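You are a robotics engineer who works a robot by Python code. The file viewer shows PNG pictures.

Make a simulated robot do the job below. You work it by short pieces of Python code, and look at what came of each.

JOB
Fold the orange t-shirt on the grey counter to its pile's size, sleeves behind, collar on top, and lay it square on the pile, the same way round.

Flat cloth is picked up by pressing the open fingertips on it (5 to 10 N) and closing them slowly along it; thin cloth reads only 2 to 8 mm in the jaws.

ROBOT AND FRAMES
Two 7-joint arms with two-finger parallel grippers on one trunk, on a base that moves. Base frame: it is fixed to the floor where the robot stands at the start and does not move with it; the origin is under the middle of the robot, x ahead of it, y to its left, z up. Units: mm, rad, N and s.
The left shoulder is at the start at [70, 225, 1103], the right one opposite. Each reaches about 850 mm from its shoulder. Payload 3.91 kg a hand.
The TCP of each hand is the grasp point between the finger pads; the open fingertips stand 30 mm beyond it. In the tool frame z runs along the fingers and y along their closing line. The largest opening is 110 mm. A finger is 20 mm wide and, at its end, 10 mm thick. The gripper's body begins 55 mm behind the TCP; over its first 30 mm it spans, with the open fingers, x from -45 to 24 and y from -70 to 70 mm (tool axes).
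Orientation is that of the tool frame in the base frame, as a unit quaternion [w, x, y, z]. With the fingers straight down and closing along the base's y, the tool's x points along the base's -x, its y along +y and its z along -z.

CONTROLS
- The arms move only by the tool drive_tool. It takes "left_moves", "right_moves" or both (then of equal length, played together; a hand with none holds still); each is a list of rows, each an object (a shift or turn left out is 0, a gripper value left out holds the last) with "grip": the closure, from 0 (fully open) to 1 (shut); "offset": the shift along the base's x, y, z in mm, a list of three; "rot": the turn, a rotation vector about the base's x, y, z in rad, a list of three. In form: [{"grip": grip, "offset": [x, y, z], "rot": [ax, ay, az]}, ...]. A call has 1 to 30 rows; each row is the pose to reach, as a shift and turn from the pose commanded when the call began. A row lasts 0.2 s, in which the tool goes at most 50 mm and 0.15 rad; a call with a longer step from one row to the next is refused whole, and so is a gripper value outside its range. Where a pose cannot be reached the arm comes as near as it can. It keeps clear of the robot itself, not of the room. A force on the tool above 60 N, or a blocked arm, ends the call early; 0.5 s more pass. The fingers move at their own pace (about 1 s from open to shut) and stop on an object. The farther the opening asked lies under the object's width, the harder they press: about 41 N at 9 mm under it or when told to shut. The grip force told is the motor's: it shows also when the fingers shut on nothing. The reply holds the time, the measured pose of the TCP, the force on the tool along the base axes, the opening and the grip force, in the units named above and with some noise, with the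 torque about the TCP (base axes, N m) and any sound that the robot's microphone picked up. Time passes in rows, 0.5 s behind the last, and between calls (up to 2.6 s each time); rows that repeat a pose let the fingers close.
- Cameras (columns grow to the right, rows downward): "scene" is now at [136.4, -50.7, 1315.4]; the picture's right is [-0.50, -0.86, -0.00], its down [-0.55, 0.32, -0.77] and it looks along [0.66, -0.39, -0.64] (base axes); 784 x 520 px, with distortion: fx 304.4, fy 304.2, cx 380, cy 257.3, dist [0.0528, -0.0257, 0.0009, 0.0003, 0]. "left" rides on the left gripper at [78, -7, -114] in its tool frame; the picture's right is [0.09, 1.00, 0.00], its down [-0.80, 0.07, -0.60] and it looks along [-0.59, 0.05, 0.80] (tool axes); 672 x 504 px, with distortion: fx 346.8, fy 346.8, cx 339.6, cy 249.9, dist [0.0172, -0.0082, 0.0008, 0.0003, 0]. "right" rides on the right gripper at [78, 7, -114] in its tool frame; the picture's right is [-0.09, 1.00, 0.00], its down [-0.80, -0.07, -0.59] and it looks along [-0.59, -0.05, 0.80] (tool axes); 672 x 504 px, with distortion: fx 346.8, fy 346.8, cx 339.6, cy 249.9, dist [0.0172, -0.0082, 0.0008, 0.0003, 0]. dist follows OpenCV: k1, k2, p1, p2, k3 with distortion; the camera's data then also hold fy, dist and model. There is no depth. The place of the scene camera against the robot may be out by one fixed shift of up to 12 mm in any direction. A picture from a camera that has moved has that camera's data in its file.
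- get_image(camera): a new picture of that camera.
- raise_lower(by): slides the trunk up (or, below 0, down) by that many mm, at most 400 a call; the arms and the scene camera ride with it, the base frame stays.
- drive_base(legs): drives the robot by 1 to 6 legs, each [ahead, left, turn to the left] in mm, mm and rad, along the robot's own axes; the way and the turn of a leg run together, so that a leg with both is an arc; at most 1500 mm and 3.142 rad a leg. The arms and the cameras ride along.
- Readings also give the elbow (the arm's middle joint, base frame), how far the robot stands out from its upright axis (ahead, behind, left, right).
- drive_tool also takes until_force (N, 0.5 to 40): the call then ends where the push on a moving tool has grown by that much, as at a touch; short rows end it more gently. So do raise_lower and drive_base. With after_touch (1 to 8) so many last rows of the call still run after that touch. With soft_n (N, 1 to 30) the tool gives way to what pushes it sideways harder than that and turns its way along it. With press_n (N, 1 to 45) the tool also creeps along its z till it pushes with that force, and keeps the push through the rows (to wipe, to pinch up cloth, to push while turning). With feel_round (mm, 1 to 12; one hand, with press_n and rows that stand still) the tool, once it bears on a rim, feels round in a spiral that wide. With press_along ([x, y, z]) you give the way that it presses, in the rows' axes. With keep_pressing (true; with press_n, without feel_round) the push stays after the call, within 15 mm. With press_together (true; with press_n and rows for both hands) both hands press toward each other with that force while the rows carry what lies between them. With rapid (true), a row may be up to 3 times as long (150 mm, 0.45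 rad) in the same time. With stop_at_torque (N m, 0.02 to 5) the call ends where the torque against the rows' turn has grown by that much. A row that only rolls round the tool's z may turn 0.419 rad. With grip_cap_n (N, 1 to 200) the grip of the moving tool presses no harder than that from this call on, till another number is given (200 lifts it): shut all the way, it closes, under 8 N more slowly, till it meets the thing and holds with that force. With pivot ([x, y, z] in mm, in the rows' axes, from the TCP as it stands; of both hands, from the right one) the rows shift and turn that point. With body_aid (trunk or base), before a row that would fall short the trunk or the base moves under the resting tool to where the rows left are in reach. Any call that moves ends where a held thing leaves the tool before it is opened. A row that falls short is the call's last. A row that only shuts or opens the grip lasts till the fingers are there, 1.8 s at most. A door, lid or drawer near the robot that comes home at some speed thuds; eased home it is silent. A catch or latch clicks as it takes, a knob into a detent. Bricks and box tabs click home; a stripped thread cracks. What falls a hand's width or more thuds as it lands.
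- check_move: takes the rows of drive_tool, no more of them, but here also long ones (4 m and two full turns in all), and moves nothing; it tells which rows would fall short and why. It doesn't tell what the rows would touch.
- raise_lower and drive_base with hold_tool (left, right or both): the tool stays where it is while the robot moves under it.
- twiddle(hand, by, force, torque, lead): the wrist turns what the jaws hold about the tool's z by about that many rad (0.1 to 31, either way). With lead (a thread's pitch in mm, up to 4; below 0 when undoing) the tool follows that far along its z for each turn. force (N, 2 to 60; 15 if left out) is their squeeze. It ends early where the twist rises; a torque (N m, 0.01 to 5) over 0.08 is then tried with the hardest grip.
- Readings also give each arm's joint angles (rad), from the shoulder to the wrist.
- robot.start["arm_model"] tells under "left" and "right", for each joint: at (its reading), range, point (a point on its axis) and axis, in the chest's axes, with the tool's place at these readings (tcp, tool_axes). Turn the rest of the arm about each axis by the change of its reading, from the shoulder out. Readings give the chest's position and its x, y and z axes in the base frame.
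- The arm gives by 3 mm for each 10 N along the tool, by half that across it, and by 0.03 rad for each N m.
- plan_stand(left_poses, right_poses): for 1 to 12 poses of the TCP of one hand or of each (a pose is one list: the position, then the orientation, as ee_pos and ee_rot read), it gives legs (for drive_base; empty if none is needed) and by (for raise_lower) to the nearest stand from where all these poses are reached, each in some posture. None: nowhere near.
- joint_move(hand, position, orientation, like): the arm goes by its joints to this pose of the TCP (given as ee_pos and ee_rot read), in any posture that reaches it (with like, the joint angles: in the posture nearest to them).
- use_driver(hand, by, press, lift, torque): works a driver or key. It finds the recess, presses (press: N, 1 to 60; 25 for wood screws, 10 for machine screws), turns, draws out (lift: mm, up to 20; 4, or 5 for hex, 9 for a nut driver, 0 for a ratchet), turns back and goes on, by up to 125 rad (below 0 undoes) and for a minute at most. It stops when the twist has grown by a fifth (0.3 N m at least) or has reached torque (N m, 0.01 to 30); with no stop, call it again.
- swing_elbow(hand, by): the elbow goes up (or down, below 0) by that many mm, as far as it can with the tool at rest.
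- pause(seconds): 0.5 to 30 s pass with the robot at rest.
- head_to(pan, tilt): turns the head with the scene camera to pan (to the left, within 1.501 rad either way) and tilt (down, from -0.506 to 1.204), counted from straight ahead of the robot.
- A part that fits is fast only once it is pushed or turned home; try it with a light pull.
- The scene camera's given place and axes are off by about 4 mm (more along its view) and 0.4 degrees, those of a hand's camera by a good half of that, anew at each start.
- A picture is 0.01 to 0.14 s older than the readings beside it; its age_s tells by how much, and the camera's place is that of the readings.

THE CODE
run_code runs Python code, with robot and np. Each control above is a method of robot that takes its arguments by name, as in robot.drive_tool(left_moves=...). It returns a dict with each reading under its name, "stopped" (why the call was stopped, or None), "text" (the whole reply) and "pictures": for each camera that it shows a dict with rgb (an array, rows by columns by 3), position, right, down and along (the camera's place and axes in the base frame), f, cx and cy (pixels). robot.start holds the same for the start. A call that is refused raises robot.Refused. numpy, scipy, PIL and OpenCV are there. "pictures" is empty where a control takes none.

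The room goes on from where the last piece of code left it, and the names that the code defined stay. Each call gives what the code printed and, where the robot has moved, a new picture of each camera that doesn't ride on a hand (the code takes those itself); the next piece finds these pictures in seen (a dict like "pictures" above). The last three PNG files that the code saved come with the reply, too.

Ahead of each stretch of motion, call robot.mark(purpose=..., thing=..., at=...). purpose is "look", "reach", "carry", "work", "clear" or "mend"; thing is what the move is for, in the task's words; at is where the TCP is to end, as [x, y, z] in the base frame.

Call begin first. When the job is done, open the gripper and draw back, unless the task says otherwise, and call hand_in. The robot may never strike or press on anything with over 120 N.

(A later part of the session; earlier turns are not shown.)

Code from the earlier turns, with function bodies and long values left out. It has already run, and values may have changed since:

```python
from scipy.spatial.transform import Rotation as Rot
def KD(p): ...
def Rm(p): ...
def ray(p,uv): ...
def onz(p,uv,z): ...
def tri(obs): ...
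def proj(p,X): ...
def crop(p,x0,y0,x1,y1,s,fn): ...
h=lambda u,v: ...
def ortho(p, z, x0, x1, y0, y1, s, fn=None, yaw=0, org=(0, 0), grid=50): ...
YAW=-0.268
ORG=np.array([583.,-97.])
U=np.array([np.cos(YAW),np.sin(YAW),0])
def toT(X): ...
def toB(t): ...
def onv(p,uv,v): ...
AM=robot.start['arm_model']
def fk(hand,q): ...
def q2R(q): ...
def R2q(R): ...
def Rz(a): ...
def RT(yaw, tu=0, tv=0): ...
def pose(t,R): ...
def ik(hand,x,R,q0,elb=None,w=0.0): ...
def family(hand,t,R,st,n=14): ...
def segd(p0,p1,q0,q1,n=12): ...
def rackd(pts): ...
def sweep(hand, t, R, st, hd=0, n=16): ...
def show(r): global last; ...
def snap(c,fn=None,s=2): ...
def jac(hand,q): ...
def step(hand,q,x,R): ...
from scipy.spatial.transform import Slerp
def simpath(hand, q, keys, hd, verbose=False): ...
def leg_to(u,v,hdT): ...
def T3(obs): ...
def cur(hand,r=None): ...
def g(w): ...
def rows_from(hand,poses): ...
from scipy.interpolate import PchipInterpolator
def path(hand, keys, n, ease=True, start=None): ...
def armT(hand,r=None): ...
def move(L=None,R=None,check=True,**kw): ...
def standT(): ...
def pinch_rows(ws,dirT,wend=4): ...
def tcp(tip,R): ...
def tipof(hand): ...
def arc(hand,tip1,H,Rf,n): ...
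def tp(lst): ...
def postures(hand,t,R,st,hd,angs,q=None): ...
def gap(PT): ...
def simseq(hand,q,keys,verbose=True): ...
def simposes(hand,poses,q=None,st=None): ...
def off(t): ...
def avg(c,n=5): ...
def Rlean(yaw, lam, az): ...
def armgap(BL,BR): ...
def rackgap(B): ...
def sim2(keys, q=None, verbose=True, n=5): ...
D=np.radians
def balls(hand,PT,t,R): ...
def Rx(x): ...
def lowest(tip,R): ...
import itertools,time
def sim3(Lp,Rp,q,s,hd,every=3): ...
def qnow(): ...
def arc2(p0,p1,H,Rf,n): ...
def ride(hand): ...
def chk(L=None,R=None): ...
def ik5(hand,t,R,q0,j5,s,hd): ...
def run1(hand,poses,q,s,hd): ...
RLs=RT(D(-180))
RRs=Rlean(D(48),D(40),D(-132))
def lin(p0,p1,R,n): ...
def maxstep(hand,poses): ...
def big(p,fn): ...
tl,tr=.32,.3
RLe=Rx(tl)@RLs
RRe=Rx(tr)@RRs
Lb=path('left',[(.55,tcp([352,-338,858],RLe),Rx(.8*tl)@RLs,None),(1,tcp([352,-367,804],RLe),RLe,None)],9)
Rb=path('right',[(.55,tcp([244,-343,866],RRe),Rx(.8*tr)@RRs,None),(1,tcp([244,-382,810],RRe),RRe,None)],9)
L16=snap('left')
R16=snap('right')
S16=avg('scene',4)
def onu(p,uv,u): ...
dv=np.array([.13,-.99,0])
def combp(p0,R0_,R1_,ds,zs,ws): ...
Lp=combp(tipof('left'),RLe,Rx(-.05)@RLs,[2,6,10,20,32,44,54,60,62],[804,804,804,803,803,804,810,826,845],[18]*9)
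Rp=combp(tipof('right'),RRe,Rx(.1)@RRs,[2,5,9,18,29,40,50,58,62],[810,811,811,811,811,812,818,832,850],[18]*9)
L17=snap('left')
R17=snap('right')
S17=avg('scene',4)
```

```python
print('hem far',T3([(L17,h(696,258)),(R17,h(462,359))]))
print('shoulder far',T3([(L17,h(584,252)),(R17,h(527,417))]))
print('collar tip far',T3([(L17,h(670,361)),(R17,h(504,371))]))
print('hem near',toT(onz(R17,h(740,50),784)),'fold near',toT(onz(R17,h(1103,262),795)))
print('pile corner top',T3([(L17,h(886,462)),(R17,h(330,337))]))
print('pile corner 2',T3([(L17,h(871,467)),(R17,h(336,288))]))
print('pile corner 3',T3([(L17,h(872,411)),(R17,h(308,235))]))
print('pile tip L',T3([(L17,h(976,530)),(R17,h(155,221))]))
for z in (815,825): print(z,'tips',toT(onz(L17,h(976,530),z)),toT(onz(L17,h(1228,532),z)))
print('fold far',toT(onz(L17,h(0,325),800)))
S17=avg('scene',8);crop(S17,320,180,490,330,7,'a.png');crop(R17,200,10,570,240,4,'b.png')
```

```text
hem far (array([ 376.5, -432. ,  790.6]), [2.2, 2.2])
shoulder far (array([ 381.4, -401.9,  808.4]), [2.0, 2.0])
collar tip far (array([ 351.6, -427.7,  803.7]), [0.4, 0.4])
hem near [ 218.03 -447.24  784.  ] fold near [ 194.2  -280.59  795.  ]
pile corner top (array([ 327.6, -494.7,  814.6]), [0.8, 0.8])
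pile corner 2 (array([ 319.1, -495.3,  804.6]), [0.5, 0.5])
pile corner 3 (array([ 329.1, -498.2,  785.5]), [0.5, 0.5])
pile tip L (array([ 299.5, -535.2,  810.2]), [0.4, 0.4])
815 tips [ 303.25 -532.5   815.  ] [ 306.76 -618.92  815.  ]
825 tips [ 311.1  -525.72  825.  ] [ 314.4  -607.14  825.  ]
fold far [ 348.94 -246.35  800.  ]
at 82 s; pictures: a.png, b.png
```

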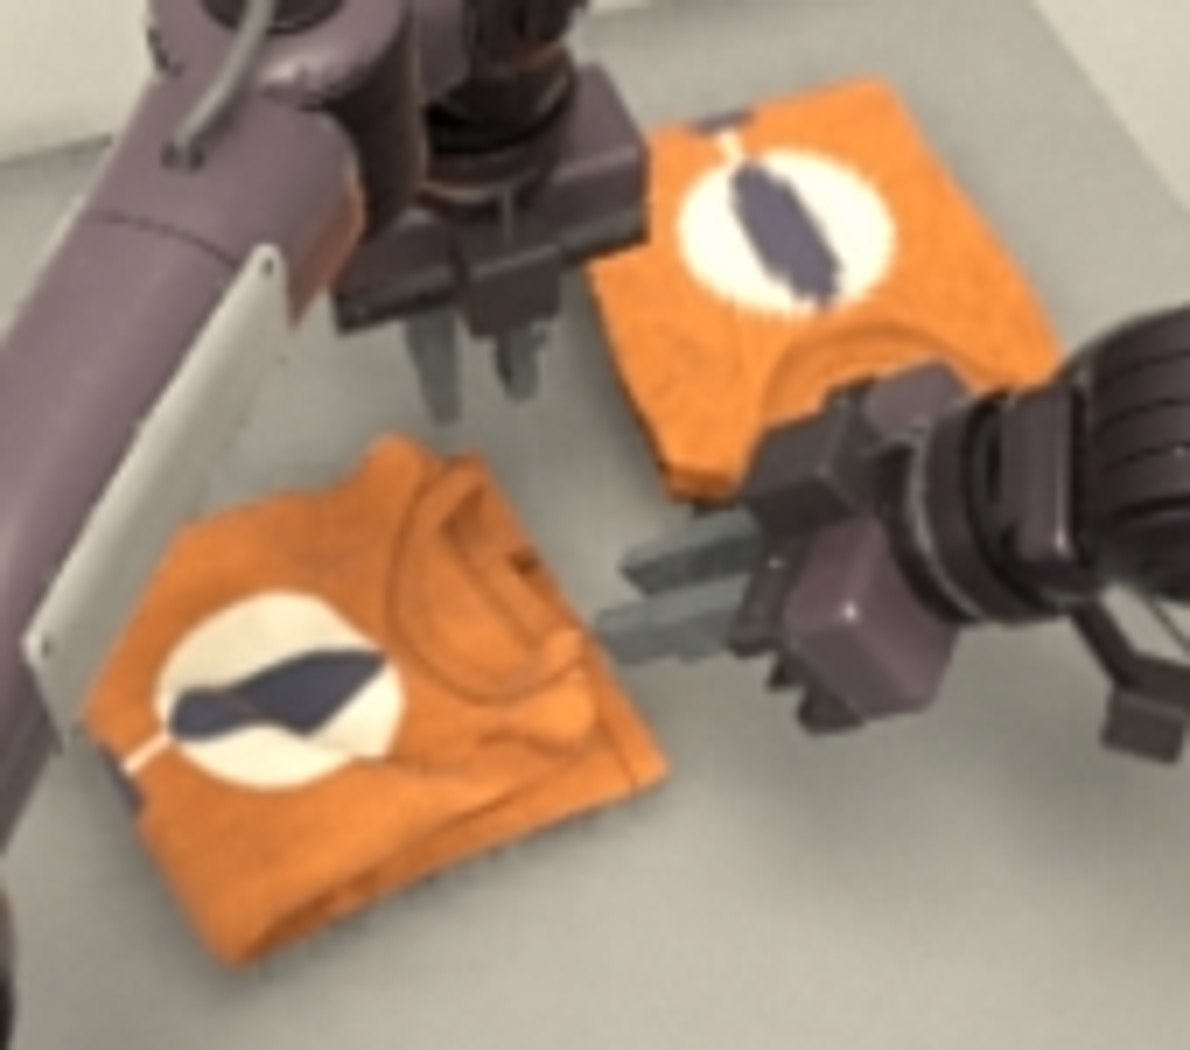

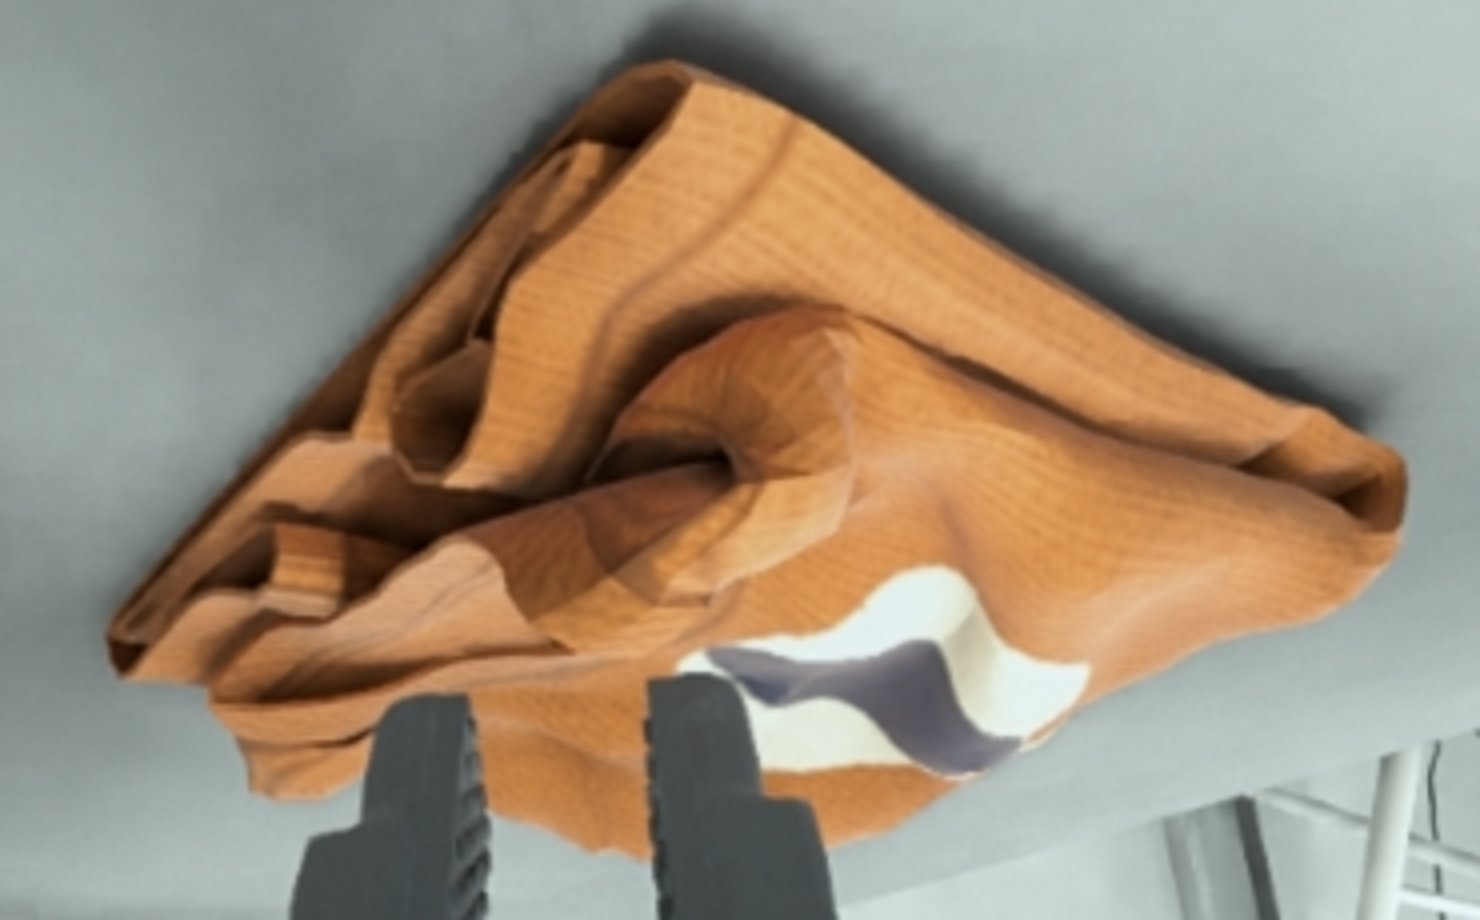

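```python
def uvec(az): return np.array([np.cos(D(az)),np.sin(D(az)),0])
def tiltto(az,ang): return Rot.from_rotvec(np.cross([0,0,1],uvec(az))*ang).as_matrix()
def setup(lam):
    RL=tiltto(-127,.08)@Rlean(D(-37),D(lam),D(143));RR=tiltto(-82,.09)@RT(D(188))
    pL=np.array([250,-403,787.])+uvec(-127)*5-uvec(143)*10*np.cos(D(lam))+[0,0,10*np.sin(D(lam))];pR=np.array([355,-382,787.])+uvec(-82)*5
    return pL,RL,pR,RR
def pair(c,psi,th,G):
    pL,RL,pR,RR=G;c0=(pL+pR)/2;M=Rz(psi)@tiltto(-82,th)
    return [(tcp(np.array(c)+M@(p-c0),M@R),M@R,None) for p,R in((pL,RL),(pR,RR))]
def pairpath(keys,n,G):
    K=np.array(keys,float);P_=PchipInterpolator(K[:,0],K[:,1:]);L=[];R=[]
    for f in np.linspace(K[0,0],K[-1,0],n+1)[1:]:
        k=P_(f);l,r_=pair(k[:3],D(k[3]),D(k[4]),G);L.append(l);R.append(r_)
    return L,R
def sim4(Lp,Rp,q,s,hd,every=0):
    Rh=Rz(hd);q=dict(q);o=dict(arms=999,rack=999,eL=0,eR=0,j2L=9,j2R=9,cam=0)
    for k,(l,r_) in enumerate(zip(Lp,Rp)):
        B={};E={}
        for hh,(t,R,w),c in(('left',l,'L'),('right',r_,'R')):
            q[hh],e,pts=step(hh,q[hh],Rh.T@(np.array(t)-s),Rh.T@R);PT=pts@Rh.T+s;B[hh]=balls(hh,PT,np.array(t),R);E[hh]=PT[3]
            o['e'+c]=max(o['e'+c],round(e));o['j2'+c]=min(o['j2'+c],round(float(q[hh][1]),2))
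            if q[hh][5]<-1.66 and abs(q[hh][6])<.7:o['cam']+=1
        ag=armgap(B['left'],B['right']);rg=rackgap(B['left']);o['arms']=min(o['arms'],round(ag));o['rack']=min(o['rack'],round(rg))
        if every and(k%every==every-1 or k==len(Lp)-1):print(k,round(ag),round(rg),'qL',q['left'],E['left'].round(),'qR',q['right'],E['right'].round())
    return o,q
G=setup(35);pL,RL,pR,RR=G;print(pL,pR,(pL+pR)/2)
for zc in(1290,1230):
  for hd in(-.15,-.28):
    s=np.array([-205,-204,zc]);Rh=Rz(hd);print('zc',zc,'hd',hd)
    q0=np.array([.4,0,-1.,1.3,-.3,-.9,.4])
    for j5 in(0,-.3,-.6,-.9):
        q0,e=ik5('left',tcp(pL,RL),RL,q0,j5,s,hd);PT=fk('left',q0)[2]@Rh.T+s;print('  L',round(e),q0,PT[3].round(),round(rackgap(balls('left',PT,tcp(pL,RL),RL))))
    q0=np.array([.7,-.1,-.2,1.,0,-1.6,-2.8])
    for j5 in(-.3,-.6,-.9,-1.2):
        q0,e=ik5('right',tcp(pR,RR),RR,q0,j5,s,hd);PT=fk('right',q0)[2]@Rh.T+s;print('  R',round(e),q0,PT[3].round())
```

```text
[ 253.53 -411.92  792.74] [ 355.7  -386.95  787.  ] [ 304.61 -399.44  789.87]
zc 1290 hd -0.15
  L 0 [ 0.48  0.08 -1.24  1.36 -0.   -1.05  0.78] [  38.   -7. 1026.] 21
  L 0 [ 0.7   0.11 -1.44  1.35 -0.3  -1.02  1.27] [  90.   -5. 1062.] -22
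  L 0 [ 1.07  0.02 -1.85  1.31 -0.6  -0.83  1.99] [ 152.  -41. 1142.] 3
  L 25 [ 1.22 -0.14 -1.99  1.24 -0.84 -0.71  2.35] [ 157.  -89. 1182.] 21
  R 2 [ 0.54 -0.13 -0.07  0.95 -0.31 -1.52 -2.99] [   3. -422. 1047.]
  R 0 [ 0.59 -0.09 -0.06  0.89 -0.6  -1.49 -2.73] [  13. -433. 1054.]
  R 0 [ 0.67 -0.04 -0.12  0.78 -0.9  -1.4  -2.42] [  30. -451. 1069.]
  R 0 [ 0.86  0.06 -0.47  0.57 -1.2  -1.05 -2.  ] [  64. -479. 1110.]
zc 1290 hd -0.28
  L 0 [ 0.46  0.22 -1.21  1.47  0.   -1.09  0.87] [  69.    1. 1028.] -8
  L 0 [ 0.68  0.26 -1.41  1.46 -0.3  -1.06  1.35] [ 119.   -2. 1063.] -28
  L 0 [ 1.04  0.19 -1.79  1.43 -0.6  -0.91  2.01] [ 178.  -40. 1136.] 3
  L 21 [ 1.24  0.01 -1.99  1.36 -0.85 -0.77  2.44] [ 188.  -95. 1185.] 19
  R 0 [ 0.68 -0.21 -0.18  0.72 -0.3  -1.43 -2.99] [   8. -428. 1076.]
  R 0 [ 0.75 -0.17 -0.21  0.62 -0.6  -1.37 -2.7 ] [  20. -444. 1089.]
  R 0 [ 0.91 -0.13 -0.38  0.41 -0.9  -1.17 -2.36] [  46. -459. 1123.]
  R 9 [ 1.17 -0.2  -1.29  0.13 -1.19 -0.3  -1.79] [  78. -435. 1182.]
zc 1230 hd -0.15
  L 0 [ 0.44  0.08 -1.13  1.52 -0.   -1.2   0.67] [ 30.  -5. 962.] 46
  L 0 [ 0.57  0.12 -1.21  1.51 -0.3  -1.18  1.05] [ 65.   1. 982.] 8
  L 0 [ 0.77  0.13 -1.36  1.48 -0.6  -1.11  1.5 ] [ 108.   -2. 1018.] -25
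  L 6 [ 1.21  0.01 -1.79  1.43 -0.89 -0.82  2.24] [ 169.  -47. 1121.] 7
  R 4 [ 0.53 -0.16 -0.04  1.13 -0.31 -1.7  -2.99] [   1. -412.  986.]
  R 0 [ 0.56 -0.16  0.04  1.08 -0.6  -1.69 -2.78] [   9. -414.  991.]
  R 0 [ 0.62 -0.15  0.09  1.   -0.9  -1.68 -2.52] [  21. -420. 1001.]
  R 0 [ 0.7  -0.11  0.09  0.87 -1.2  -1.63 -2.22] [  39. -434. 1017.]
zc 1230 hd -0.28
  L 0 [ 0.42  0.21 -1.09  1.63 -0.   -1.24  0.75] [ 58.   3. 962.] 19
  L 0 [ 0.54  0.25 -1.16  1.62 -0.3  -1.22  1.12] [ 90.   6. 981.] -14
  L 0 [ 0.72  0.27 -1.29  1.6  -0.6  -1.16  1.53] [ 129.   -0. 1012.] -31
  L 2 [ 1.21  0.17 -1.79  1.55 -0.9  -0.87  2.32] [ 198.  -51. 1122.] 9
  R 2 [ 0.64 -0.24 -0.14  0.94 -0.31 -1.63 -2.99] [   1. -419. 1010.]
  R 0 [ 0.68 -0.22 -0.09  0.88 -0.6  -1.61 -2.75] [   9. -427. 1017.]
  R 0 [ 0.76 -0.19 -0.09  0.76 -0.9  -1.55 -2.46] [  24. -440. 1032.]
  R 0 [ 0.92 -0.13 -0.27  0.54 -1.2  -1.32 -2.11] [  49. -464. 1068.]
at 82 s; pictures: none, as the robot has not moved
```

```python
c0=(pL+pR)/2;print('pair vec',pR-pL)
def ridepose(p,s,hd,s2,hd2): M=Rz(hd2-hd);return M@(np.array(p)-s)+s2
def trial(zc,hd,j5L,j5R,s2,hd2,psi1,th1,th2,every=0,G=G):
    pL,RL,pR,RR=G;c0=(pL+pR)/2
    s=np.array([-205,-204,zc]);s2=np.array([*s2,zc])
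    qL,e1=ik5('left',tcp(pL,RL),RL,np.array([.4,0,-1.,1.4,0,-1.1,.6]),j5L,s,hd);qR,e2=ik5('right',tcp(pR,RR),RR,np.array([.6,-.1,-.1,1.,-.6,-1.6,-2.7]),j5R,s,hd)
    c1=[325,-415,975]
    L,R=pairpath([(0,*c0,0,0),(.35,303,-380,860,-5,10),(.7,310,-385,935,psi1*.55,th1*.8),(1,*c1,psi1,th1)],12,G)
    o1,q=sim4([(tcp(pL,RL),RL,0)]+L,[(tcp(pR,RR),RR,0)]+R,{'left':qL,'right':qR},s,hd,every)
    c2=ridepose(c1,s,hd,s2,hd2);psi2=psi1+np.degrees(hd2-hd)
    L,R=pairpath([(0,*c2,psi2,th1),(.4,470,-595,975,-99,th2),(.55,480,-595,945,-99,th2),(.8,410,-595,900,-99,th2),(1,352,-595,832,-99,40)],16,G)
    o2,q=sim4(L,R,q,s2,hd2,every)
    return round(e1+e2),o1,c2.round(),o2
for zc in(1290,1230):
  for s2,hd2 in(((-205,-204),-.55),((-130,-222),-.6)):
    for psi1,th1 in((-60,35),(-75,45)):
        print(zc,s2,hd2,psi1,th1,*trial(zc,-.15,.2,-.7,s2,hd2,psi1,th1,50))
```

```text
pair vec [102.16  24.97  -5.74]
1290 (-205, -204) -0.55 -60 35 0 {'arms': -29, 'rack': 42, 'eL': 0, 'eR': 43, 'j2L': -0.13, 'j2R': -0.35, 'cam': 0} [ 201. -605.  975.] {'arms': 38, 'rack': 13, 'eL': 0, 'eR': 0, 'j2L': -0.11, 'j2R': -0.31, 'cam': 0}
1290 (-205, -204) -0.55 -75 45 0 {'arms': -29, 'rack': 30, 'eL': 0, 'eR': 36, 'j2L': -0.04, 'j2R': -0.37, 'cam': 0} [ 201. -605.  975.] {'arms': 38, 'rack': 13, 'eL': 0, 'eR': 0, 'j2L': -0.03, 'j2R': -0.31, 'cam': 0}
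1290 (-130, -222) -0.6 -60 35 0 {'arms': -29, 'rack': 42, 'eL': 0, 'eR': 43, 'j2L': -0.13, 'j2R': -0.35, 'cam': 0} [ 255. -643.  975.] {'arms': 38, 'rack': 24, 'eL': 0, 'eR': 0, 'j2L': -0.09, 'j2R': -0.35, 'cam': 0}
1290 (-130, -222) -0.6 -75 45 0 {'arms': -29, 'rack': 30, 'eL': 0, 'eR': 36, 'j2L': -0.04, 'j2R': -0.37, 'cam': 0} [ 255. -643.  975.] {'arms': 38, 'rack': 24, 'eL': 0, 'eR': 0, 'j2L': -0.01, 'j2R': -0.33, 'cam': 0}
1230 (-205, -204) -0.55 -60 35 0 {'arms': -42, 'rack': 57, 'eL': 0, 'eR': 30, 'j2L': -0.23, 'j2R': -0.37, 'cam': 6} [ 201. -605.  975.] {'arms': 38, 'rack': 23, 'eL': 0, 'eR': 22, 'j2L': -0.21, 'j2R': -0.37, 'cam': 0}
1230 (-205, -204) -0.55 -75 45 0 {'arms': -40, 'rack': 57, 'eL': 0, 'eR': 46, 'j2L': -0.17, 'j2R': -0.38, 'cam': 6} [ 201. -605.  975.] {'arms': 38, 'rack': 23, 'eL': 0, 'eR': 0, 'j2L': -0.17, 'j2R': -0.38, 'cam': 0}
1230 (-130, -222) -0.6 -60 35 0 {'arms': -42, 'rack': 57, 'eL': 0, 'eR': 30, 'j2L': -0.23, 'j2R': -0.37, 'cam': 6} [ 255. -643.  975.] {'arms': 34, 'rack': 22, 'eL': 0, 'eR': 96, 'j2L': -0.2, 'j2R': -0.37, 'cam': 0}
1230 (-130, -222) -0.6 -75 45 0 {'arms': -40, 'rack': 57, 'eL': 0, 'eR': 46, 'j2L': -0.17, 'j2R': -0.38, 'cam': 6} [ 255. -643.  975.] {'arms': 38, 'rack': 22, 'eL': 0, 'eR': 35, 'j2L': -0.16, 'j2R': -0.38, 'cam': 0}
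at 82 s; pictures: none, as the robot has not moved
```

```python
print(trial(1290,-.15,.2,-.7,(-205,-204),-.55,-75,45,50,every=1))
```

```text
0 11 45 qL [ 0.35  0.02 -1.12  1.35  0.2  -1.04  0.45] [   3.  -19. 1011.] qR [ 0.61 -0.08 -0.07  0.86 -0.7  -1.47 -2.64] [  17. -439. 1057.]
1 4 45 qL [ 0.35  0.04 -1.11  1.42  0.19 -1.1   0.44] [   4.  -12. 1011.] qR [ 0.6  -0.11 -0.01  0.91 -0.73 -1.53 -2.62] [  16. -430. 1056.]
2 -4 45 qL [ 0.36  0.05 -1.1   1.48  0.17 -1.18  0.41] [   7.   -9. 1012.] qR [ 0.59 -0.15  0.07  0.96 -0.76 -1.59 -2.62] [  15. -420. 1056.]
3 -12 45 qL [ 0.37  0.05 -1.09  1.52  0.14 -1.26  0.38] [  12.   -9. 1014.] qR [ 0.59 -0.19  0.16  1.   -0.79 -1.65 -2.62] [  16. -409. 1058.]
4 -22 44 qL [ 0.39  0.05 -1.07  1.55  0.11 -1.35  0.35] [  17.  -12. 1016.] qR [ 0.6  -0.24  0.27  1.04 -0.81 -1.71 -2.63] [  18. -397. 1061.]
5 -29 42 qL [ 0.41  0.03 -1.05  1.58  0.06 -1.44  0.29] [  23.  -18. 1019.] qR [ 0.61 -0.29  0.41  1.09 -0.81 -1.77 -2.64] [  20. -383. 1065.]
6 -29 40 qL [ 0.43  0.01 -1.01  1.6  -0.04 -1.53  0.17] [  28.  -24. 1022.] qR [ 0.62 -0.37  0.59  1.19 -0.79 -1.81 -2.65] [  20. -365. 1070.]
7 -19 36 qL [ 0.45  0.01 -0.98  1.63 -0.15 -1.6   0.03] [  33.  -25. 1025.] qR [ 0.76 -0.37  0.91  1.08 -1.27 -1.84 -2.2 ] [  46. -373. 1093.]
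8 -4 31 qL [ 0.46  0.02 -0.95  1.67 -0.26 -1.63 -0.11] [  37.  -22. 1027.] qR [ 0.74 -0.37  0.94  1.15 -1.27 -1.73 -2.1 ] [  42. -373. 1089.]
9 37 30 qL [ 0.45  0.03 -0.9   1.71 -0.34 -1.62 -0.24] [  35.  -17. 1026.] qR [ 0.51 -0.37  0.69  1.43 -1.27 -1.45 -1.85] [  -6. -362. 1050.]
10 38 31 qL [ 0.44  0.03 -0.85  1.73 -0.43 -1.59 -0.37] [  33.  -17. 1024.] qR [ 0.4  -0.37  0.63  1.6  -1.27 -1.32 -1.7 ] [ -33. -357. 1035.]
11 38 36 qL [ 0.43  0.01 -0.77  1.74 -0.53 -1.53 -0.52] [  30.  -21. 1023.] qR [ 0.34 -0.37  0.62  1.71 -1.27 -1.26 -1.57] [ -48. -355. 1029.]
12 38 45 qL [ 0.41 -0.04 -0.65  1.71 -0.64 -1.48 -0.68] [  24.  -33. 1022.] qR [ 0.34 -0.37  0.66  1.78 -1.34 -1.25 -1.41] [ -49. -356. 1028.]
0 38 13 qL [ 0.47 -0.03 -0.53  1.61 -0.68 -1.39 -0.77] [  91. -140. 1031.] qR [ 0.34 -0.31  0.43  1.65 -0.87 -1.16 -1.65] [-124. -417. 1025.]
1 38 13 qL [ 0.56 -0.   -0.45  1.48 -0.7  -1.31 -0.84] [ 114. -145. 1045.] qR [ 0.42 -0.23  0.27  1.47 -0.65 -1.05 -1.7 ] [-114. -447. 1031.]
2 38 13 qL [ 0.64  0.02 -0.41  1.34 -0.7  -1.22 -0.9 ] [ 137. -148. 1062.] qR [ 0.53 -0.2   0.18  1.27 -0.51 -0.95 -1.73] [ -93. -468. 1047.]
3 38 13 qL [ 0.73  0.04 -0.39  1.21 -0.68 -1.14 -0.96] [ 156. -152. 1079.] qR [ 0.65 -0.19  0.13  1.08 -0.41 -0.86 -1.76] [ -70. -484. 1068.]
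4 38 13 qL [ 0.79  0.06 -0.39  1.09 -0.67 -1.08 -1.  ] [ 169. -156. 1094.] qR [ 0.75 -0.19  0.11  0.9  -0.36 -0.77 -1.78] [ -51. -495. 1090.]
5 38 13 qL [ 0.84  0.06 -0.39  1.02 -0.65 -1.04 -1.04] [ 177. -160. 1104.] qR [ 0.83 -0.19  0.11  0.77 -0.32 -0.71 -1.8 ] [ -38. -503. 1107.]
6 38 13 qL [ 0.86  0.06 -0.39  0.97 -0.64 -1.01 -1.05] [ 180. -161. 1108.] qR [ 0.87 -0.19  0.11  0.69 -0.31 -0.68 -1.81] [ -32. -507. 1117.]
7 38 13 qL [ 0.86  0.07 -0.41  0.93 -0.61 -0.97 -1.07] [ 181. -161. 1109.] qR [ 0.91 -0.19  0.11  0.59 -0.29 -0.61 -1.83] [ -27. -511. 1125.]
8 38 13 qL [ 0.86  0.07 -0.43  0.9  -0.58 -0.93 -1.09] [ 181. -160. 1108.] qR [ 0.93 -0.18  0.11  0.51 -0.29 -0.56 -1.85] [ -25. -515. 1131.]
9 38 13 qL [ 0.82  0.07 -0.45  0.93 -0.56 -0.93 -1.08] [ 175. -156. 1100.] qR [ 0.87 -0.18  0.11  0.58 -0.3  -0.57 -1.84] [ -34. -511. 1116.]
10 38 13 qL [ 0.76  0.08 -0.48  1.01 -0.55 -0.95 -1.06] [ 167. -148. 1086.] qR [ 0.76 -0.17  0.11  0.73 -0.33 -0.62 -1.83] [ -51. -502. 1091.]
11 38 13 qL [ 0.7   0.09 -0.51  1.1  -0.52 -0.97 -1.03] [ 157. -139. 1073.] qR [ 0.66 -0.17  0.11  0.87 -0.37 -0.65 -1.82] [ -71. -493. 1070.]
12 38 13 qL [ 0.65  0.1  -0.55  1.15 -0.49 -0.97 -1.02] [ 148. -131. 1063.] qR [ 0.59 -0.16  0.12  0.95 -0.4  -0.66 -1.81] [ -87. -486. 1055.]
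13 38 13 qL [ 0.62  0.09 -0.56  1.16 -0.48 -0.97 -1.  ] [ 140. -129. 1056.] qR [ 0.54 -0.15  0.12  0.99 -0.41 -0.68 -1.81] [ -98. -482. 1046.]
14 38 13 qL [ 0.59  0.07 -0.54  1.13 -0.5  -0.96 -0.99] [ 131. -131. 1050.] qR [ 0.51 -0.13  0.11  1.   -0.4  -0.72 -1.81] [-106. -482. 1040.]
15 38 13 qL [ 0.57  0.04 -0.5   1.08 -0.54 -0.94 -0.98] [ 122. -136. 1047.] qR [ 0.49 -0.12  0.09  1.   -0.38 -0.77 -1.81] [-113. -483. 1037.]
(0, {'arms': -29, 'rack': 30, 'eL': 0, 'eR': 36, 'j2L': -0.04, 'j2R': -0.37, 'cam': 0}, array([ 201., -605.,  975.]), {'arms': 38, 'rack': 13, 'eL': 0, 'eR': 0, 'j2L': -0.03, 'j2R': -0.31, 'cam': 0})
at 82 s; pictures: none, as the robot has not moved
```

```python
AMc={hh:(np.array([np.array(x)/np.linalg.norm(x) for x in AM[hh]['axis']]),np.array(AM[hh]['point']),np.array(AM[hh]['at']),np.array(AM[hh]['tcp']),np.array(AM[hh]['tool_axes']).T) for hh in('left','right')}
def skew(a): return np.array([[0,-a[2],a[1]],[a[2],0,-a[0]],[-a[1],a[0],0]])
SK={hh:[(skew(a_),skew(a_)@skew(a_)) for a_ in AMc[hh][0]] for hh in AMc};I3=np.eye(3)
for hh in AMc:
    u_,_,vt=np.linalg.svd(AMc[hh][4]);AMc[hh]=AMc[hh][:4]+(u_@vt,)
def jac(hand,q):
    ax,pt,at,tc,ta=AMc[hand];R=I3;t=np.zeros(3);P_=np.empty((7,3));A=np.empty((7,3))
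    for i in range(7):
        P_[i]=R@pt[i]+t;A[i]=R@ax[i];d=q[i]-at[i];K1,K2=SK[hand][i];Ri=I3+np.sin(d)*K1+(1-np.cos(d))*K2
        t=t+R@(pt[i]-Ri@pt[i]);R=R@Ri
    x=R@tc+t;return x,R@ta,P_,np.vstack([np.cross(A,x-P_).T,200*A.T])
def unpack(x):
    return dict(hd=x[0],j5L=x[1],j5R=x[2],k1=x[3:8],k2=x[8:13],k3=x[13:18],hd2=x[18],th2=x[19],th3=x[20],lam=x[21],zc=x[22])
def carry(x,every=0):
    p=unpack(x);G=setup(p['lam']);pL,RL,pR,RR=G;c0=(pL+pR)/2;hd=p['hd'];hd2=p['hd2']
    s=np.array([-208,-204,p['zc']]);s2=s
    qL,e1=ik5('left',tcp(pL,RL),RL,np.array([.35,0,-1.1,1.35,.2,-1.05,.45]),p['j5L'],s,hd);qR,e2=ik5('right',tcp(pR,RR),RR,np.array([.6,-.1,-.1,.9,-.6,-1.5,-2.7]),p['j5R'],s,hd)
    L,R=pairpath([(0,*c0,0,0),(.3,*p['k1']),(.65,*p['k2']),(1,*p['k3'])],10,G)
    o1,q=sim4([(tcp(pL,RL),RL,0)]+L,[(tcp(pR,RR),RR,0)]+R,{'left':qL,'right':qR},s,hd,every)
    c2=ridepose(p['k3'][:3],s,hd,s2,hd2);psi2=p['k3'][3]+np.degrees(hd2-hd)
    L,R=pairpath([(0,*c2,psi2,p['k3'][4]),(.35,470,-594,972,-99,p['th2']),(.5,478,-594,945,-99,p['th2']),(.8,410,-594,900,-99,p['th2']),(1,352,-594,832,-99,p['th3'])],10,G)
    o2,q=sim4(L,R,q,s2,hd2,every)
    return e1+e2,o1,c2,o2
x0=np.array([-.15,.2,-.45, 305,-410,835,-25,10, 340,-420,900,-60,30, 410,-420,972,-80,48, -.45,52,40,38,1290.])
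lo=np.array([-.3,-.1,-.9, 270,-450,820,-45,0, 290,-470,880,-90,0, 340,-480,968,-100,25, -.6,40,25,33,1230.])
hi=np.array([0,.5,-.3, 330,-385,850,0,25, 390,-380,930,-30,50, 470,-360,985,-60,60, -.3,62,48,42,1330.])
def cost(x):
    e,o1,c2,o2=carry(x);c=e
    for o in(o1,o2):
        c+=max(0,25-o['arms'])+.5*max(0,25-o['rack'])+o['eL']+o['eR']+300*(max(0,-.15-o['j2L'])+max(0,-.15-o['j2R']))+10*o['cam']
    return c+.02*np.linalg.norm(c2[:2]-[440,-594])
t0=time.time();best=(cost(x0),x0);print(best[0],time.time()-t0);rng=np.random.default_rng(1);n=0
while time.time()-t0<50:
    m=rng.random(len(x0))<.3;x=np.clip(best[1]+m*rng.normal(size=len(x0))*(hi-lo)*.2,lo,hi);c=cost(x);n+=1
    if c<best[0]:best=(c,x)
print(n,best[0],unpack(best[1]));print(carry(best[1],2))
```

```text
162.92877326258787 0.04563093185424805
860 0.7878985379274885 {'hd': np.float64(-0.2528483651298822), 'j5L': np.float64(0.40426956367910993), 'j5R': np.float64(-0.63686391030297), 'k1': array([ 280.69, -435.7 ,  848.34,  -26.48,    2.39]), 'k2': array([ 334.53, -470.  ,  909.69,  -90.  ,   30.19]), 'k3': array([ 470.  , -480.  ,  969.72,  -62.93,   37.29]), 'hd2': np.float64(-0.3663418267451243), 'th2': np.float64(61.82113409136745), 'th3': np.float64(47.06583032509159), 'lam': np.float64(35.16880673164235), 'zc': np.float64(1330.0)}
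1 39 37 qL [ 0.14 -0.02 -0.89  1.4   0.34 -0.93  0.06] [ -39.  -35. 1035.] qR [ 0.79 -0.06 -0.33  0.55 -0.9  -1.19 -2.29] [  26. -471. 1135.]
3 39 37 qL [ 0.1  -0.   -0.7   1.54 -0.1  -1.03 -0.07] [ -45.  -26. 1033.] qR [ 0.67 -0.02 -0.08  0.83 -1.09 -1.38 -1.92] [  -1. -481. 1109.]
5 39 37 qL [ 0.32 -0.11 -0.39  1.37 -0.84 -1.18 -0.44] [  11.  -69. 1054.] qR [ 0.41 -0.03  0.2   1.28 -1.02 -1.31 -1.48] [ -65. -466. 1063.]
7 39 37 qL [ 0.56 -0.07 -0.43  1.2  -0.95 -1.1  -0.7 ] [  74.  -74. 1087.] qR [ 0.26  0.04  0.08  1.5  -0.68 -1.09 -1.34] [-107. -473. 1047.]
9 39 36 qL [ 0.71 -0.08 -0.51  1.08 -0.72 -1.12 -0.68] [ 105.  -87. 1115.] qR [ 0.58  0.04  0.14  1.11 -0.8  -0.97 -1.48] [ -26. -495. 1092.]
10 39 36 qL [ 0.81 -0.14 -0.6   0.95 -0.46 -1.17 -0.59] [ 120. -109. 1140.] qR [ 1.07  0.08  0.16  0.33 -0.8  -0.8  -1.86] [  57. -532. 1204.]
1 39 25 qL [ 0.96 -0.06 -0.9   0.82 -0.43 -0.82 -0.85] [ 159. -137. 1169.] qR [ 0.64  0.08  0.09  0.91 -0.58 -0.48 -1.57] [ -52. -529. 1104.]
3 39 25 qL [ 1.   -0.07 -0.97  0.7  -0.38 -0.65 -0.96] [ 163. -143. 1180.] qR [ 0.61  0.04  0.08  0.9  -0.42 -0.35 -1.61] [ -54. -516. 1097.]
5 39 25 qL [ 0.97 -0.1  -1.01  0.62 -0.31 -0.59 -0.98] [ 154. -150. 1173.] qR [ 0.6   0.04  0.08  0.8  -0.42 -0.26 -1.65] [ -56. -517. 1096.]
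7 39 25 qL [ 0.84 -0.03 -1.1   0.85 -0.22 -0.68 -0.94] [ 140. -124. 1138.] qR [ 0.4   0.07  0.12  1.01 -0.46 -0.26 -1.63] [-107. -506. 1064.]
9 39 25 qL [ 0.77 -0.11 -0.97  0.71 -0.38 -0.64 -0.89] [ 118. -140. 1126.] qR [ 0.31  0.1   0.09  1.06 -0.47 -0.47 -1.59] [-133. -507. 1054.]
(np.float64(7.225877124821295e-13), {'arms': 39, 'rack': 36, 'eL': 0, 'eR': 0, 'j2L': -0.14, 'j2R': -0.15, 'cam': 0}, array([ 434.38, -555.01,  969.72]), {'arms': 39, 'rack': 25, 'eL': 0, 'eR': 0, 'j2L': -0.11, 'j2R': 0.04, 'cam': 0})
at 82 s; pictures: none, as the robot has not moved
```

```python
def carry2(x,every=0,ret=False):
    hd,j5L,j5R,lam,zc,th2,th3=x[:7];k1=x[7:12];k2=x[12:17]
    G=setup(lam);pL,RL,pR,RR=G;c0=(pL+pR)/2;s=np.array([-205,-205,zc])
    qL,e1=ik5('left',tcp(pL,RL),RL,np.array([.3,0,-1.,1.35,.3,-1.,.3]),j5L,s,hd);qR,e2=ik5('right',tcp(pR,RR),RR,np.array([.7,-.1,-.1,.7,-.6,-1.4,-2.7]),j5R,s,hd)
    L,R=pairpath([(0,*c0,0,0),(.17,*k1),(.37,*k2),(.6,465,-594,972,-99,th2),(.7,478,-594,945,-99,th2),(.87,410,-594,900,-99,(th2+th3)/2),(1,352,-594,832,-99,th3)],22,G)
    o,q=sim4([(tcp(pL,RL),RL,0)]+L,[(tcp(pR,RR),RR,0)]+R,{'left':qL,'right':qR},s,hd,every)
    if ret:return qL,qR
    return e1+e2,o
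x0=np.array([-.3,.4,-.6,36,1330,58,45, 290,-430,850,-28,5, 340,-470,945,-70,33.])
lo=np.array([-.4,-.1,-.9,33,1260,42,30, 275,-445,835,-45,0, 300,-490,935,-90,10.]);hi=np.array([-.15,.7,-.3,40,1380,62,48, 320,-390,865,-10,20, 400,-400,965,-45,50.])
def cost(x):
    e,o=carry2(x);return e+max(0,30-o['arms'])+.5*max(0,25-o['rack'])+o['eL']+o['eR']+300*(max(0,-.13-o['j2L'])+max(0,-.13-o['j2R']))+10*o['cam']+.05*(x[5]+x[6])
t0=time.time();best=(cost(x0),x0);print(best[0]);n=0
while time.time()-t0<45:
    m=rng.random(len(x0))<.3;x=np.clip(best[1]+m*rng.normal(size=len(x0))*(hi-lo)*.2,lo,hi);c=cost(x);n+=1
    if c<best[0]:best=(c,x)
print(n,best);print(carry2(best[1],2));xb=best[1].copy();print(carry2(xb,ret=True))
```

```text
109.48281433999615
854 (np.float64(24.066981313106517), array([  -0.33,    0.37,   -0.9 ,   39.36, 1260.  ,   58.81,   42.53,
        296.12, -411.51,  848.63,  -13.13,    4.65,  400.  , -487.15,
        935.  ,  -45.  ,   31.76]))
1 45 23 qL [ 0.28  0.25 -1.07  1.67  0.34 -1.11  0.41] [ 38.  11. 979.] qR [ 0.89 -0.18 -0.26  0.54 -1.   -1.34 -2.28] [  32. -460. 1090.]
3 45 23 qL [ 0.25  0.24 -0.96  1.77  0.16 -1.19  0.34] [ 31.  13. 977.] qR [ 0.86 -0.18 -0.08  0.64 -1.16 -1.47 -2.09] [  28. -462. 1084.]
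5 45 23 qL [ 0.25  0.12 -0.76  1.77 -0.12 -1.32  0.18] [ 24. -19. 974.] qR [ 0.91 -0.18  0.16  0.64 -1.23 -1.55 -1.99] [  35. -470. 1096.]
7 45 23 qL [ 0.47 -0.06 -0.61  1.53 -0.36 -1.46 -0.08] [  65.  -89. 1001.] qR [ 1.07 -0.08  0.34  0.44 -1.01 -1.36 -2.1 ] [  48. -511. 1134.]
9 45 23 qL [ 0.69 -0.11 -0.59  1.29 -0.52 -1.41 -0.32] [ 109. -119. 1042.] qR [ 1.01 -0.03  0.48  0.55 -0.97 -1.2  -1.99] [  35. -525. 1118.]
11 45 23 qL [ 0.92 -0.08 -0.68  1.03 -0.66 -1.09 -0.63] [ 153. -128. 1091.] qR [ 0.73 -0.09  0.48  1.04 -0.81 -0.95 -1.78] [  -8. -492. 1049.]
13 45 23 qL [ 1.07 -0.1  -0.76  0.77 -0.66 -0.78 -0.91] [ 172. -140. 1131.] qR [ 0.59 -0.13  0.37  1.22 -0.47 -0.75 -1.79] [ -33. -468. 1023.]
15 45 23 qL [ 1.1  -0.13 -0.78  0.64 -0.6  -0.69 -0.97] [ 171. -149. 1139.] qR [ 0.62 -0.11  0.36  1.1  -0.43 -0.68 -1.82] [ -28. -474. 1028.]
17 45 23 qL [ 1.04 -0.12 -0.79  0.68 -0.61 -0.7  -0.95] [ 165. -145. 1124.] qR [ 0.56 -0.11  0.36  1.14 -0.44 -0.7  -1.82] [ -40. -470. 1018.]
19 45 23 qL [ 0.95 -0.11 -0.76  0.8  -0.68 -0.78 -0.86] [ 153. -136. 1099.] qR [ 0.45 -0.12  0.38  1.29 -0.49 -0.82 -1.79] [ -66. -460. 1000.]
21 45 23 qL [ 0.86 -0.11 -0.76  0.82 -0.69 -0.77 -0.82] [ 138. -134. 1078.] qR [ 0.36 -0.11  0.39  1.34 -0.5  -0.87 -1.79] [ -90. -454.  987.]
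22 45 23 qL [ 0.82 -0.13 -0.76  0.8  -0.69 -0.75 -0.82] [ 130. -135. 1070.] qR [ 0.31 -0.1   0.39  1.34 -0.5  -0.88 -1.79] [-103. -453.  982.]
(np.float64(3.274735116064426e-13), {'arms': 45, 'rack': 23, 'eL': 0, 'eR': 0, 'j2L': -0.13, 'j2R': -0.19, 'cam': 0})
(array([ 0.29,  0.23, -1.09,  1.61,  0.37, -1.08,  0.44]), array([ 0.92, -0.19, -0.32,  0.45, -0.9 , -1.28, -2.39]))
at 82 s; pictures: none, as the robot has not moved
```

```python
res=[]
for seed in(np.array([-.26,.4,-.64,36,1330,61,47, 283,-436,848,-26,3, 345,-480,936,-80,30.]),np.array([-.22,.45,-.6,36,1360,61,47, 283,-436,848,-26,3, 345,-480,936,-80,30.])):
    t0=time.time();best=(cost(seed),seed);print(best[0],carry2(seed))
    while time.time()-t0<25:
        m=rng.random(len(x0))<.3;x=np.clip(best[1]+m*rng.normal(size=len(x0))*(hi-lo)*.12,lo,hi);c=cost(x)
        if c<best[0]:best=(c,x)
    print(best,carry2(best[1]));res.append(best)
xb=min(res,key=lambda b:b[0])[1].copy();print(carry2(xb,2));print(carry2(xb,ret=True))
```

```text
95.4000000000016 (np.float64(1.5706256678533946e-12), {'arms': 40, 'rack': 30, 'eL': 3, 'eR': 0, 'j2L': -0.4, 'j2R': -0.15, 'cam': 0})
(np.float64(34.82916466843424), array([  -0.32,    0.29,   -0.66,   37.15, 1301.6 ,   61.72,   44.87,
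        296.23, -429.87,  842.37,  -25.  ,    1.55,  335.61, -490.  ,
        938.35,  -90.  ,   27.74])) (np.float64(6.607892868040827e-13), {'arms': 42, 'rack': 20, 'eL': 0, 'eR': 0, 'j2L': -0.14, 'j2R': -0.21, 'cam': 0})
117.57019509016666 (np.float64(2.1701950901666516), {'arms': 40, 'rack': 37, 'eL': 23, 'eR': 0, 'j2L': -0.39, 'j2R': -0.16, 'cam': 0})
(np.float64(84.36845071165014), array([  -0.21,    0.36,   -0.71,   35.02, 1351.03,   59.74,   47.63,
        277.44, -430.67,  843.26,  -17.99,    3.68,  345.  , -465.47,
        944.12,  -84.23,   36.29])) (np.float64(1.219781839446307e-11), {'arms': 38, 'rack': 25, 'eL': 31, 'eR': 0, 'j2L': -0.29, 'j2R': -0.12, 'cam': 0})
1 42 20 qL [ 0.28  0.22 -1.06  1.53  0.22 -1.02  0.49] [  34.    4. 1020.] qR [ 0.86 -0.17 -0.31  0.47 -0.77 -1.25 -2.46] [  29. -459. 1124.]
3 42 20 qL [ 0.23  0.24 -0.87  1.64 -0.14 -1.    0.42] [  25.   15. 1017.] qR [ 0.77 -0.13 -0.17  0.68 -0.87 -1.39 -2.2 ] [  11. -469. 1104.]
5 42 20 qL [ 0.27  0.13 -0.54  1.61 -0.83 -1.02  0.32] [  30.  -16. 1018.] qR [ 0.66 -0.14  0.08  0.95 -0.92 -1.54 -1.92] [ -11. -463. 1081.]
7 42 20 qL [ 0.61  0.04 -0.43  1.31 -1.38 -0.97  0.05] [ 110.  -68. 1067.] qR [ 0.45 -0.18  0.22  1.4  -0.81 -1.49 -1.57] [ -58. -438. 1044.]
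9 42 20 qL [ 0.77  0.03 -0.57  1.19 -1.22 -0.94 -0.3 ] [ 141.  -83. 1099.] qR [ 0.35 -0.1   0.18  1.54 -0.68 -1.22 -1.46] [ -89. -453. 1029.]
11 42 20 qL [ 0.92  0.01 -0.82  1.02 -0.76 -0.85 -0.67] [ 162. -102. 1133.] qR [ 0.4  -0.02  0.2   1.38 -0.54 -0.8  -1.54] [ -84. -480. 1034.]
13 42 20 qL [ 1.05 -0.08 -0.98  0.76 -0.51 -0.69 -0.86] [ 168. -133. 1164.] qR [ 0.52  0.01  0.22  1.13 -0.48 -0.52 -1.63] [ -58. -498. 1052.]
15 42 20 qL [ 1.07 -0.13 -0.99  0.6  -0.46 -0.59 -0.91] [ 164. -149. 1172.] qR [ 0.57  0.02  0.2   1.   -0.45 -0.44 -1.67] [ -46. -503. 1061.]
17 42 20 qL [ 1.03 -0.13 -1.    0.63 -0.46 -0.6  -0.9 ] [ 159. -146. 1160.] qR [ 0.52  0.02  0.21  1.03 -0.45 -0.46 -1.67] [ -59. -501. 1052.]
19 42 20 qL [ 0.94 -0.1  -0.97  0.75 -0.53 -0.67 -0.82] [ 150. -134. 1137.] qR [ 0.39  0.03  0.22  1.19 -0.5  -0.58 -1.62] [ -91. -494. 1033.]
21 42 20 qL [ 0.87 -0.12 -0.96  0.75 -0.54 -0.66 -0.79] [ 136. -134. 1120.] qR [ 0.31  0.05  0.23  1.23 -0.51 -0.63 -1.61] [-115. -491. 1023.]
22 42 20 qL [ 0.83 -0.14 -0.96  0.71 -0.54 -0.63 -0.79] [ 127. -138. 1113.] qR [ 0.27  0.06  0.23  1.22 -0.51 -0.64 -1.62] [-126. -490. 1019.]
(np.float64(6.607892868040827e-13), {'arms': 42, 'rack': 20, 'eL': 0, 'eR': 0, 'j2L': -0.14, 'j2R': -0.21, 'cam': 0})
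(array([ 0.3 ,  0.19, -1.1 ,  1.48,  0.29, -1.01,  0.52]), array([ 0.91, -0.21, -0.34,  0.33, -0.66, -1.19, -2.62]))
at 82 s; pictures: none, as the robot has not moved
```

```python
ps=avg('scene',4);pl=avg('left',3);pr=avg('right',3)
big(pl,'l.png');big(pr,'r.png')
ortho(ps,800,130,560,-740,-180,2,'o.png',yaw=YAW,org=ORG,grid=50)
```

```text
at 82 s; pictures: l.png, r.png, o.png
```

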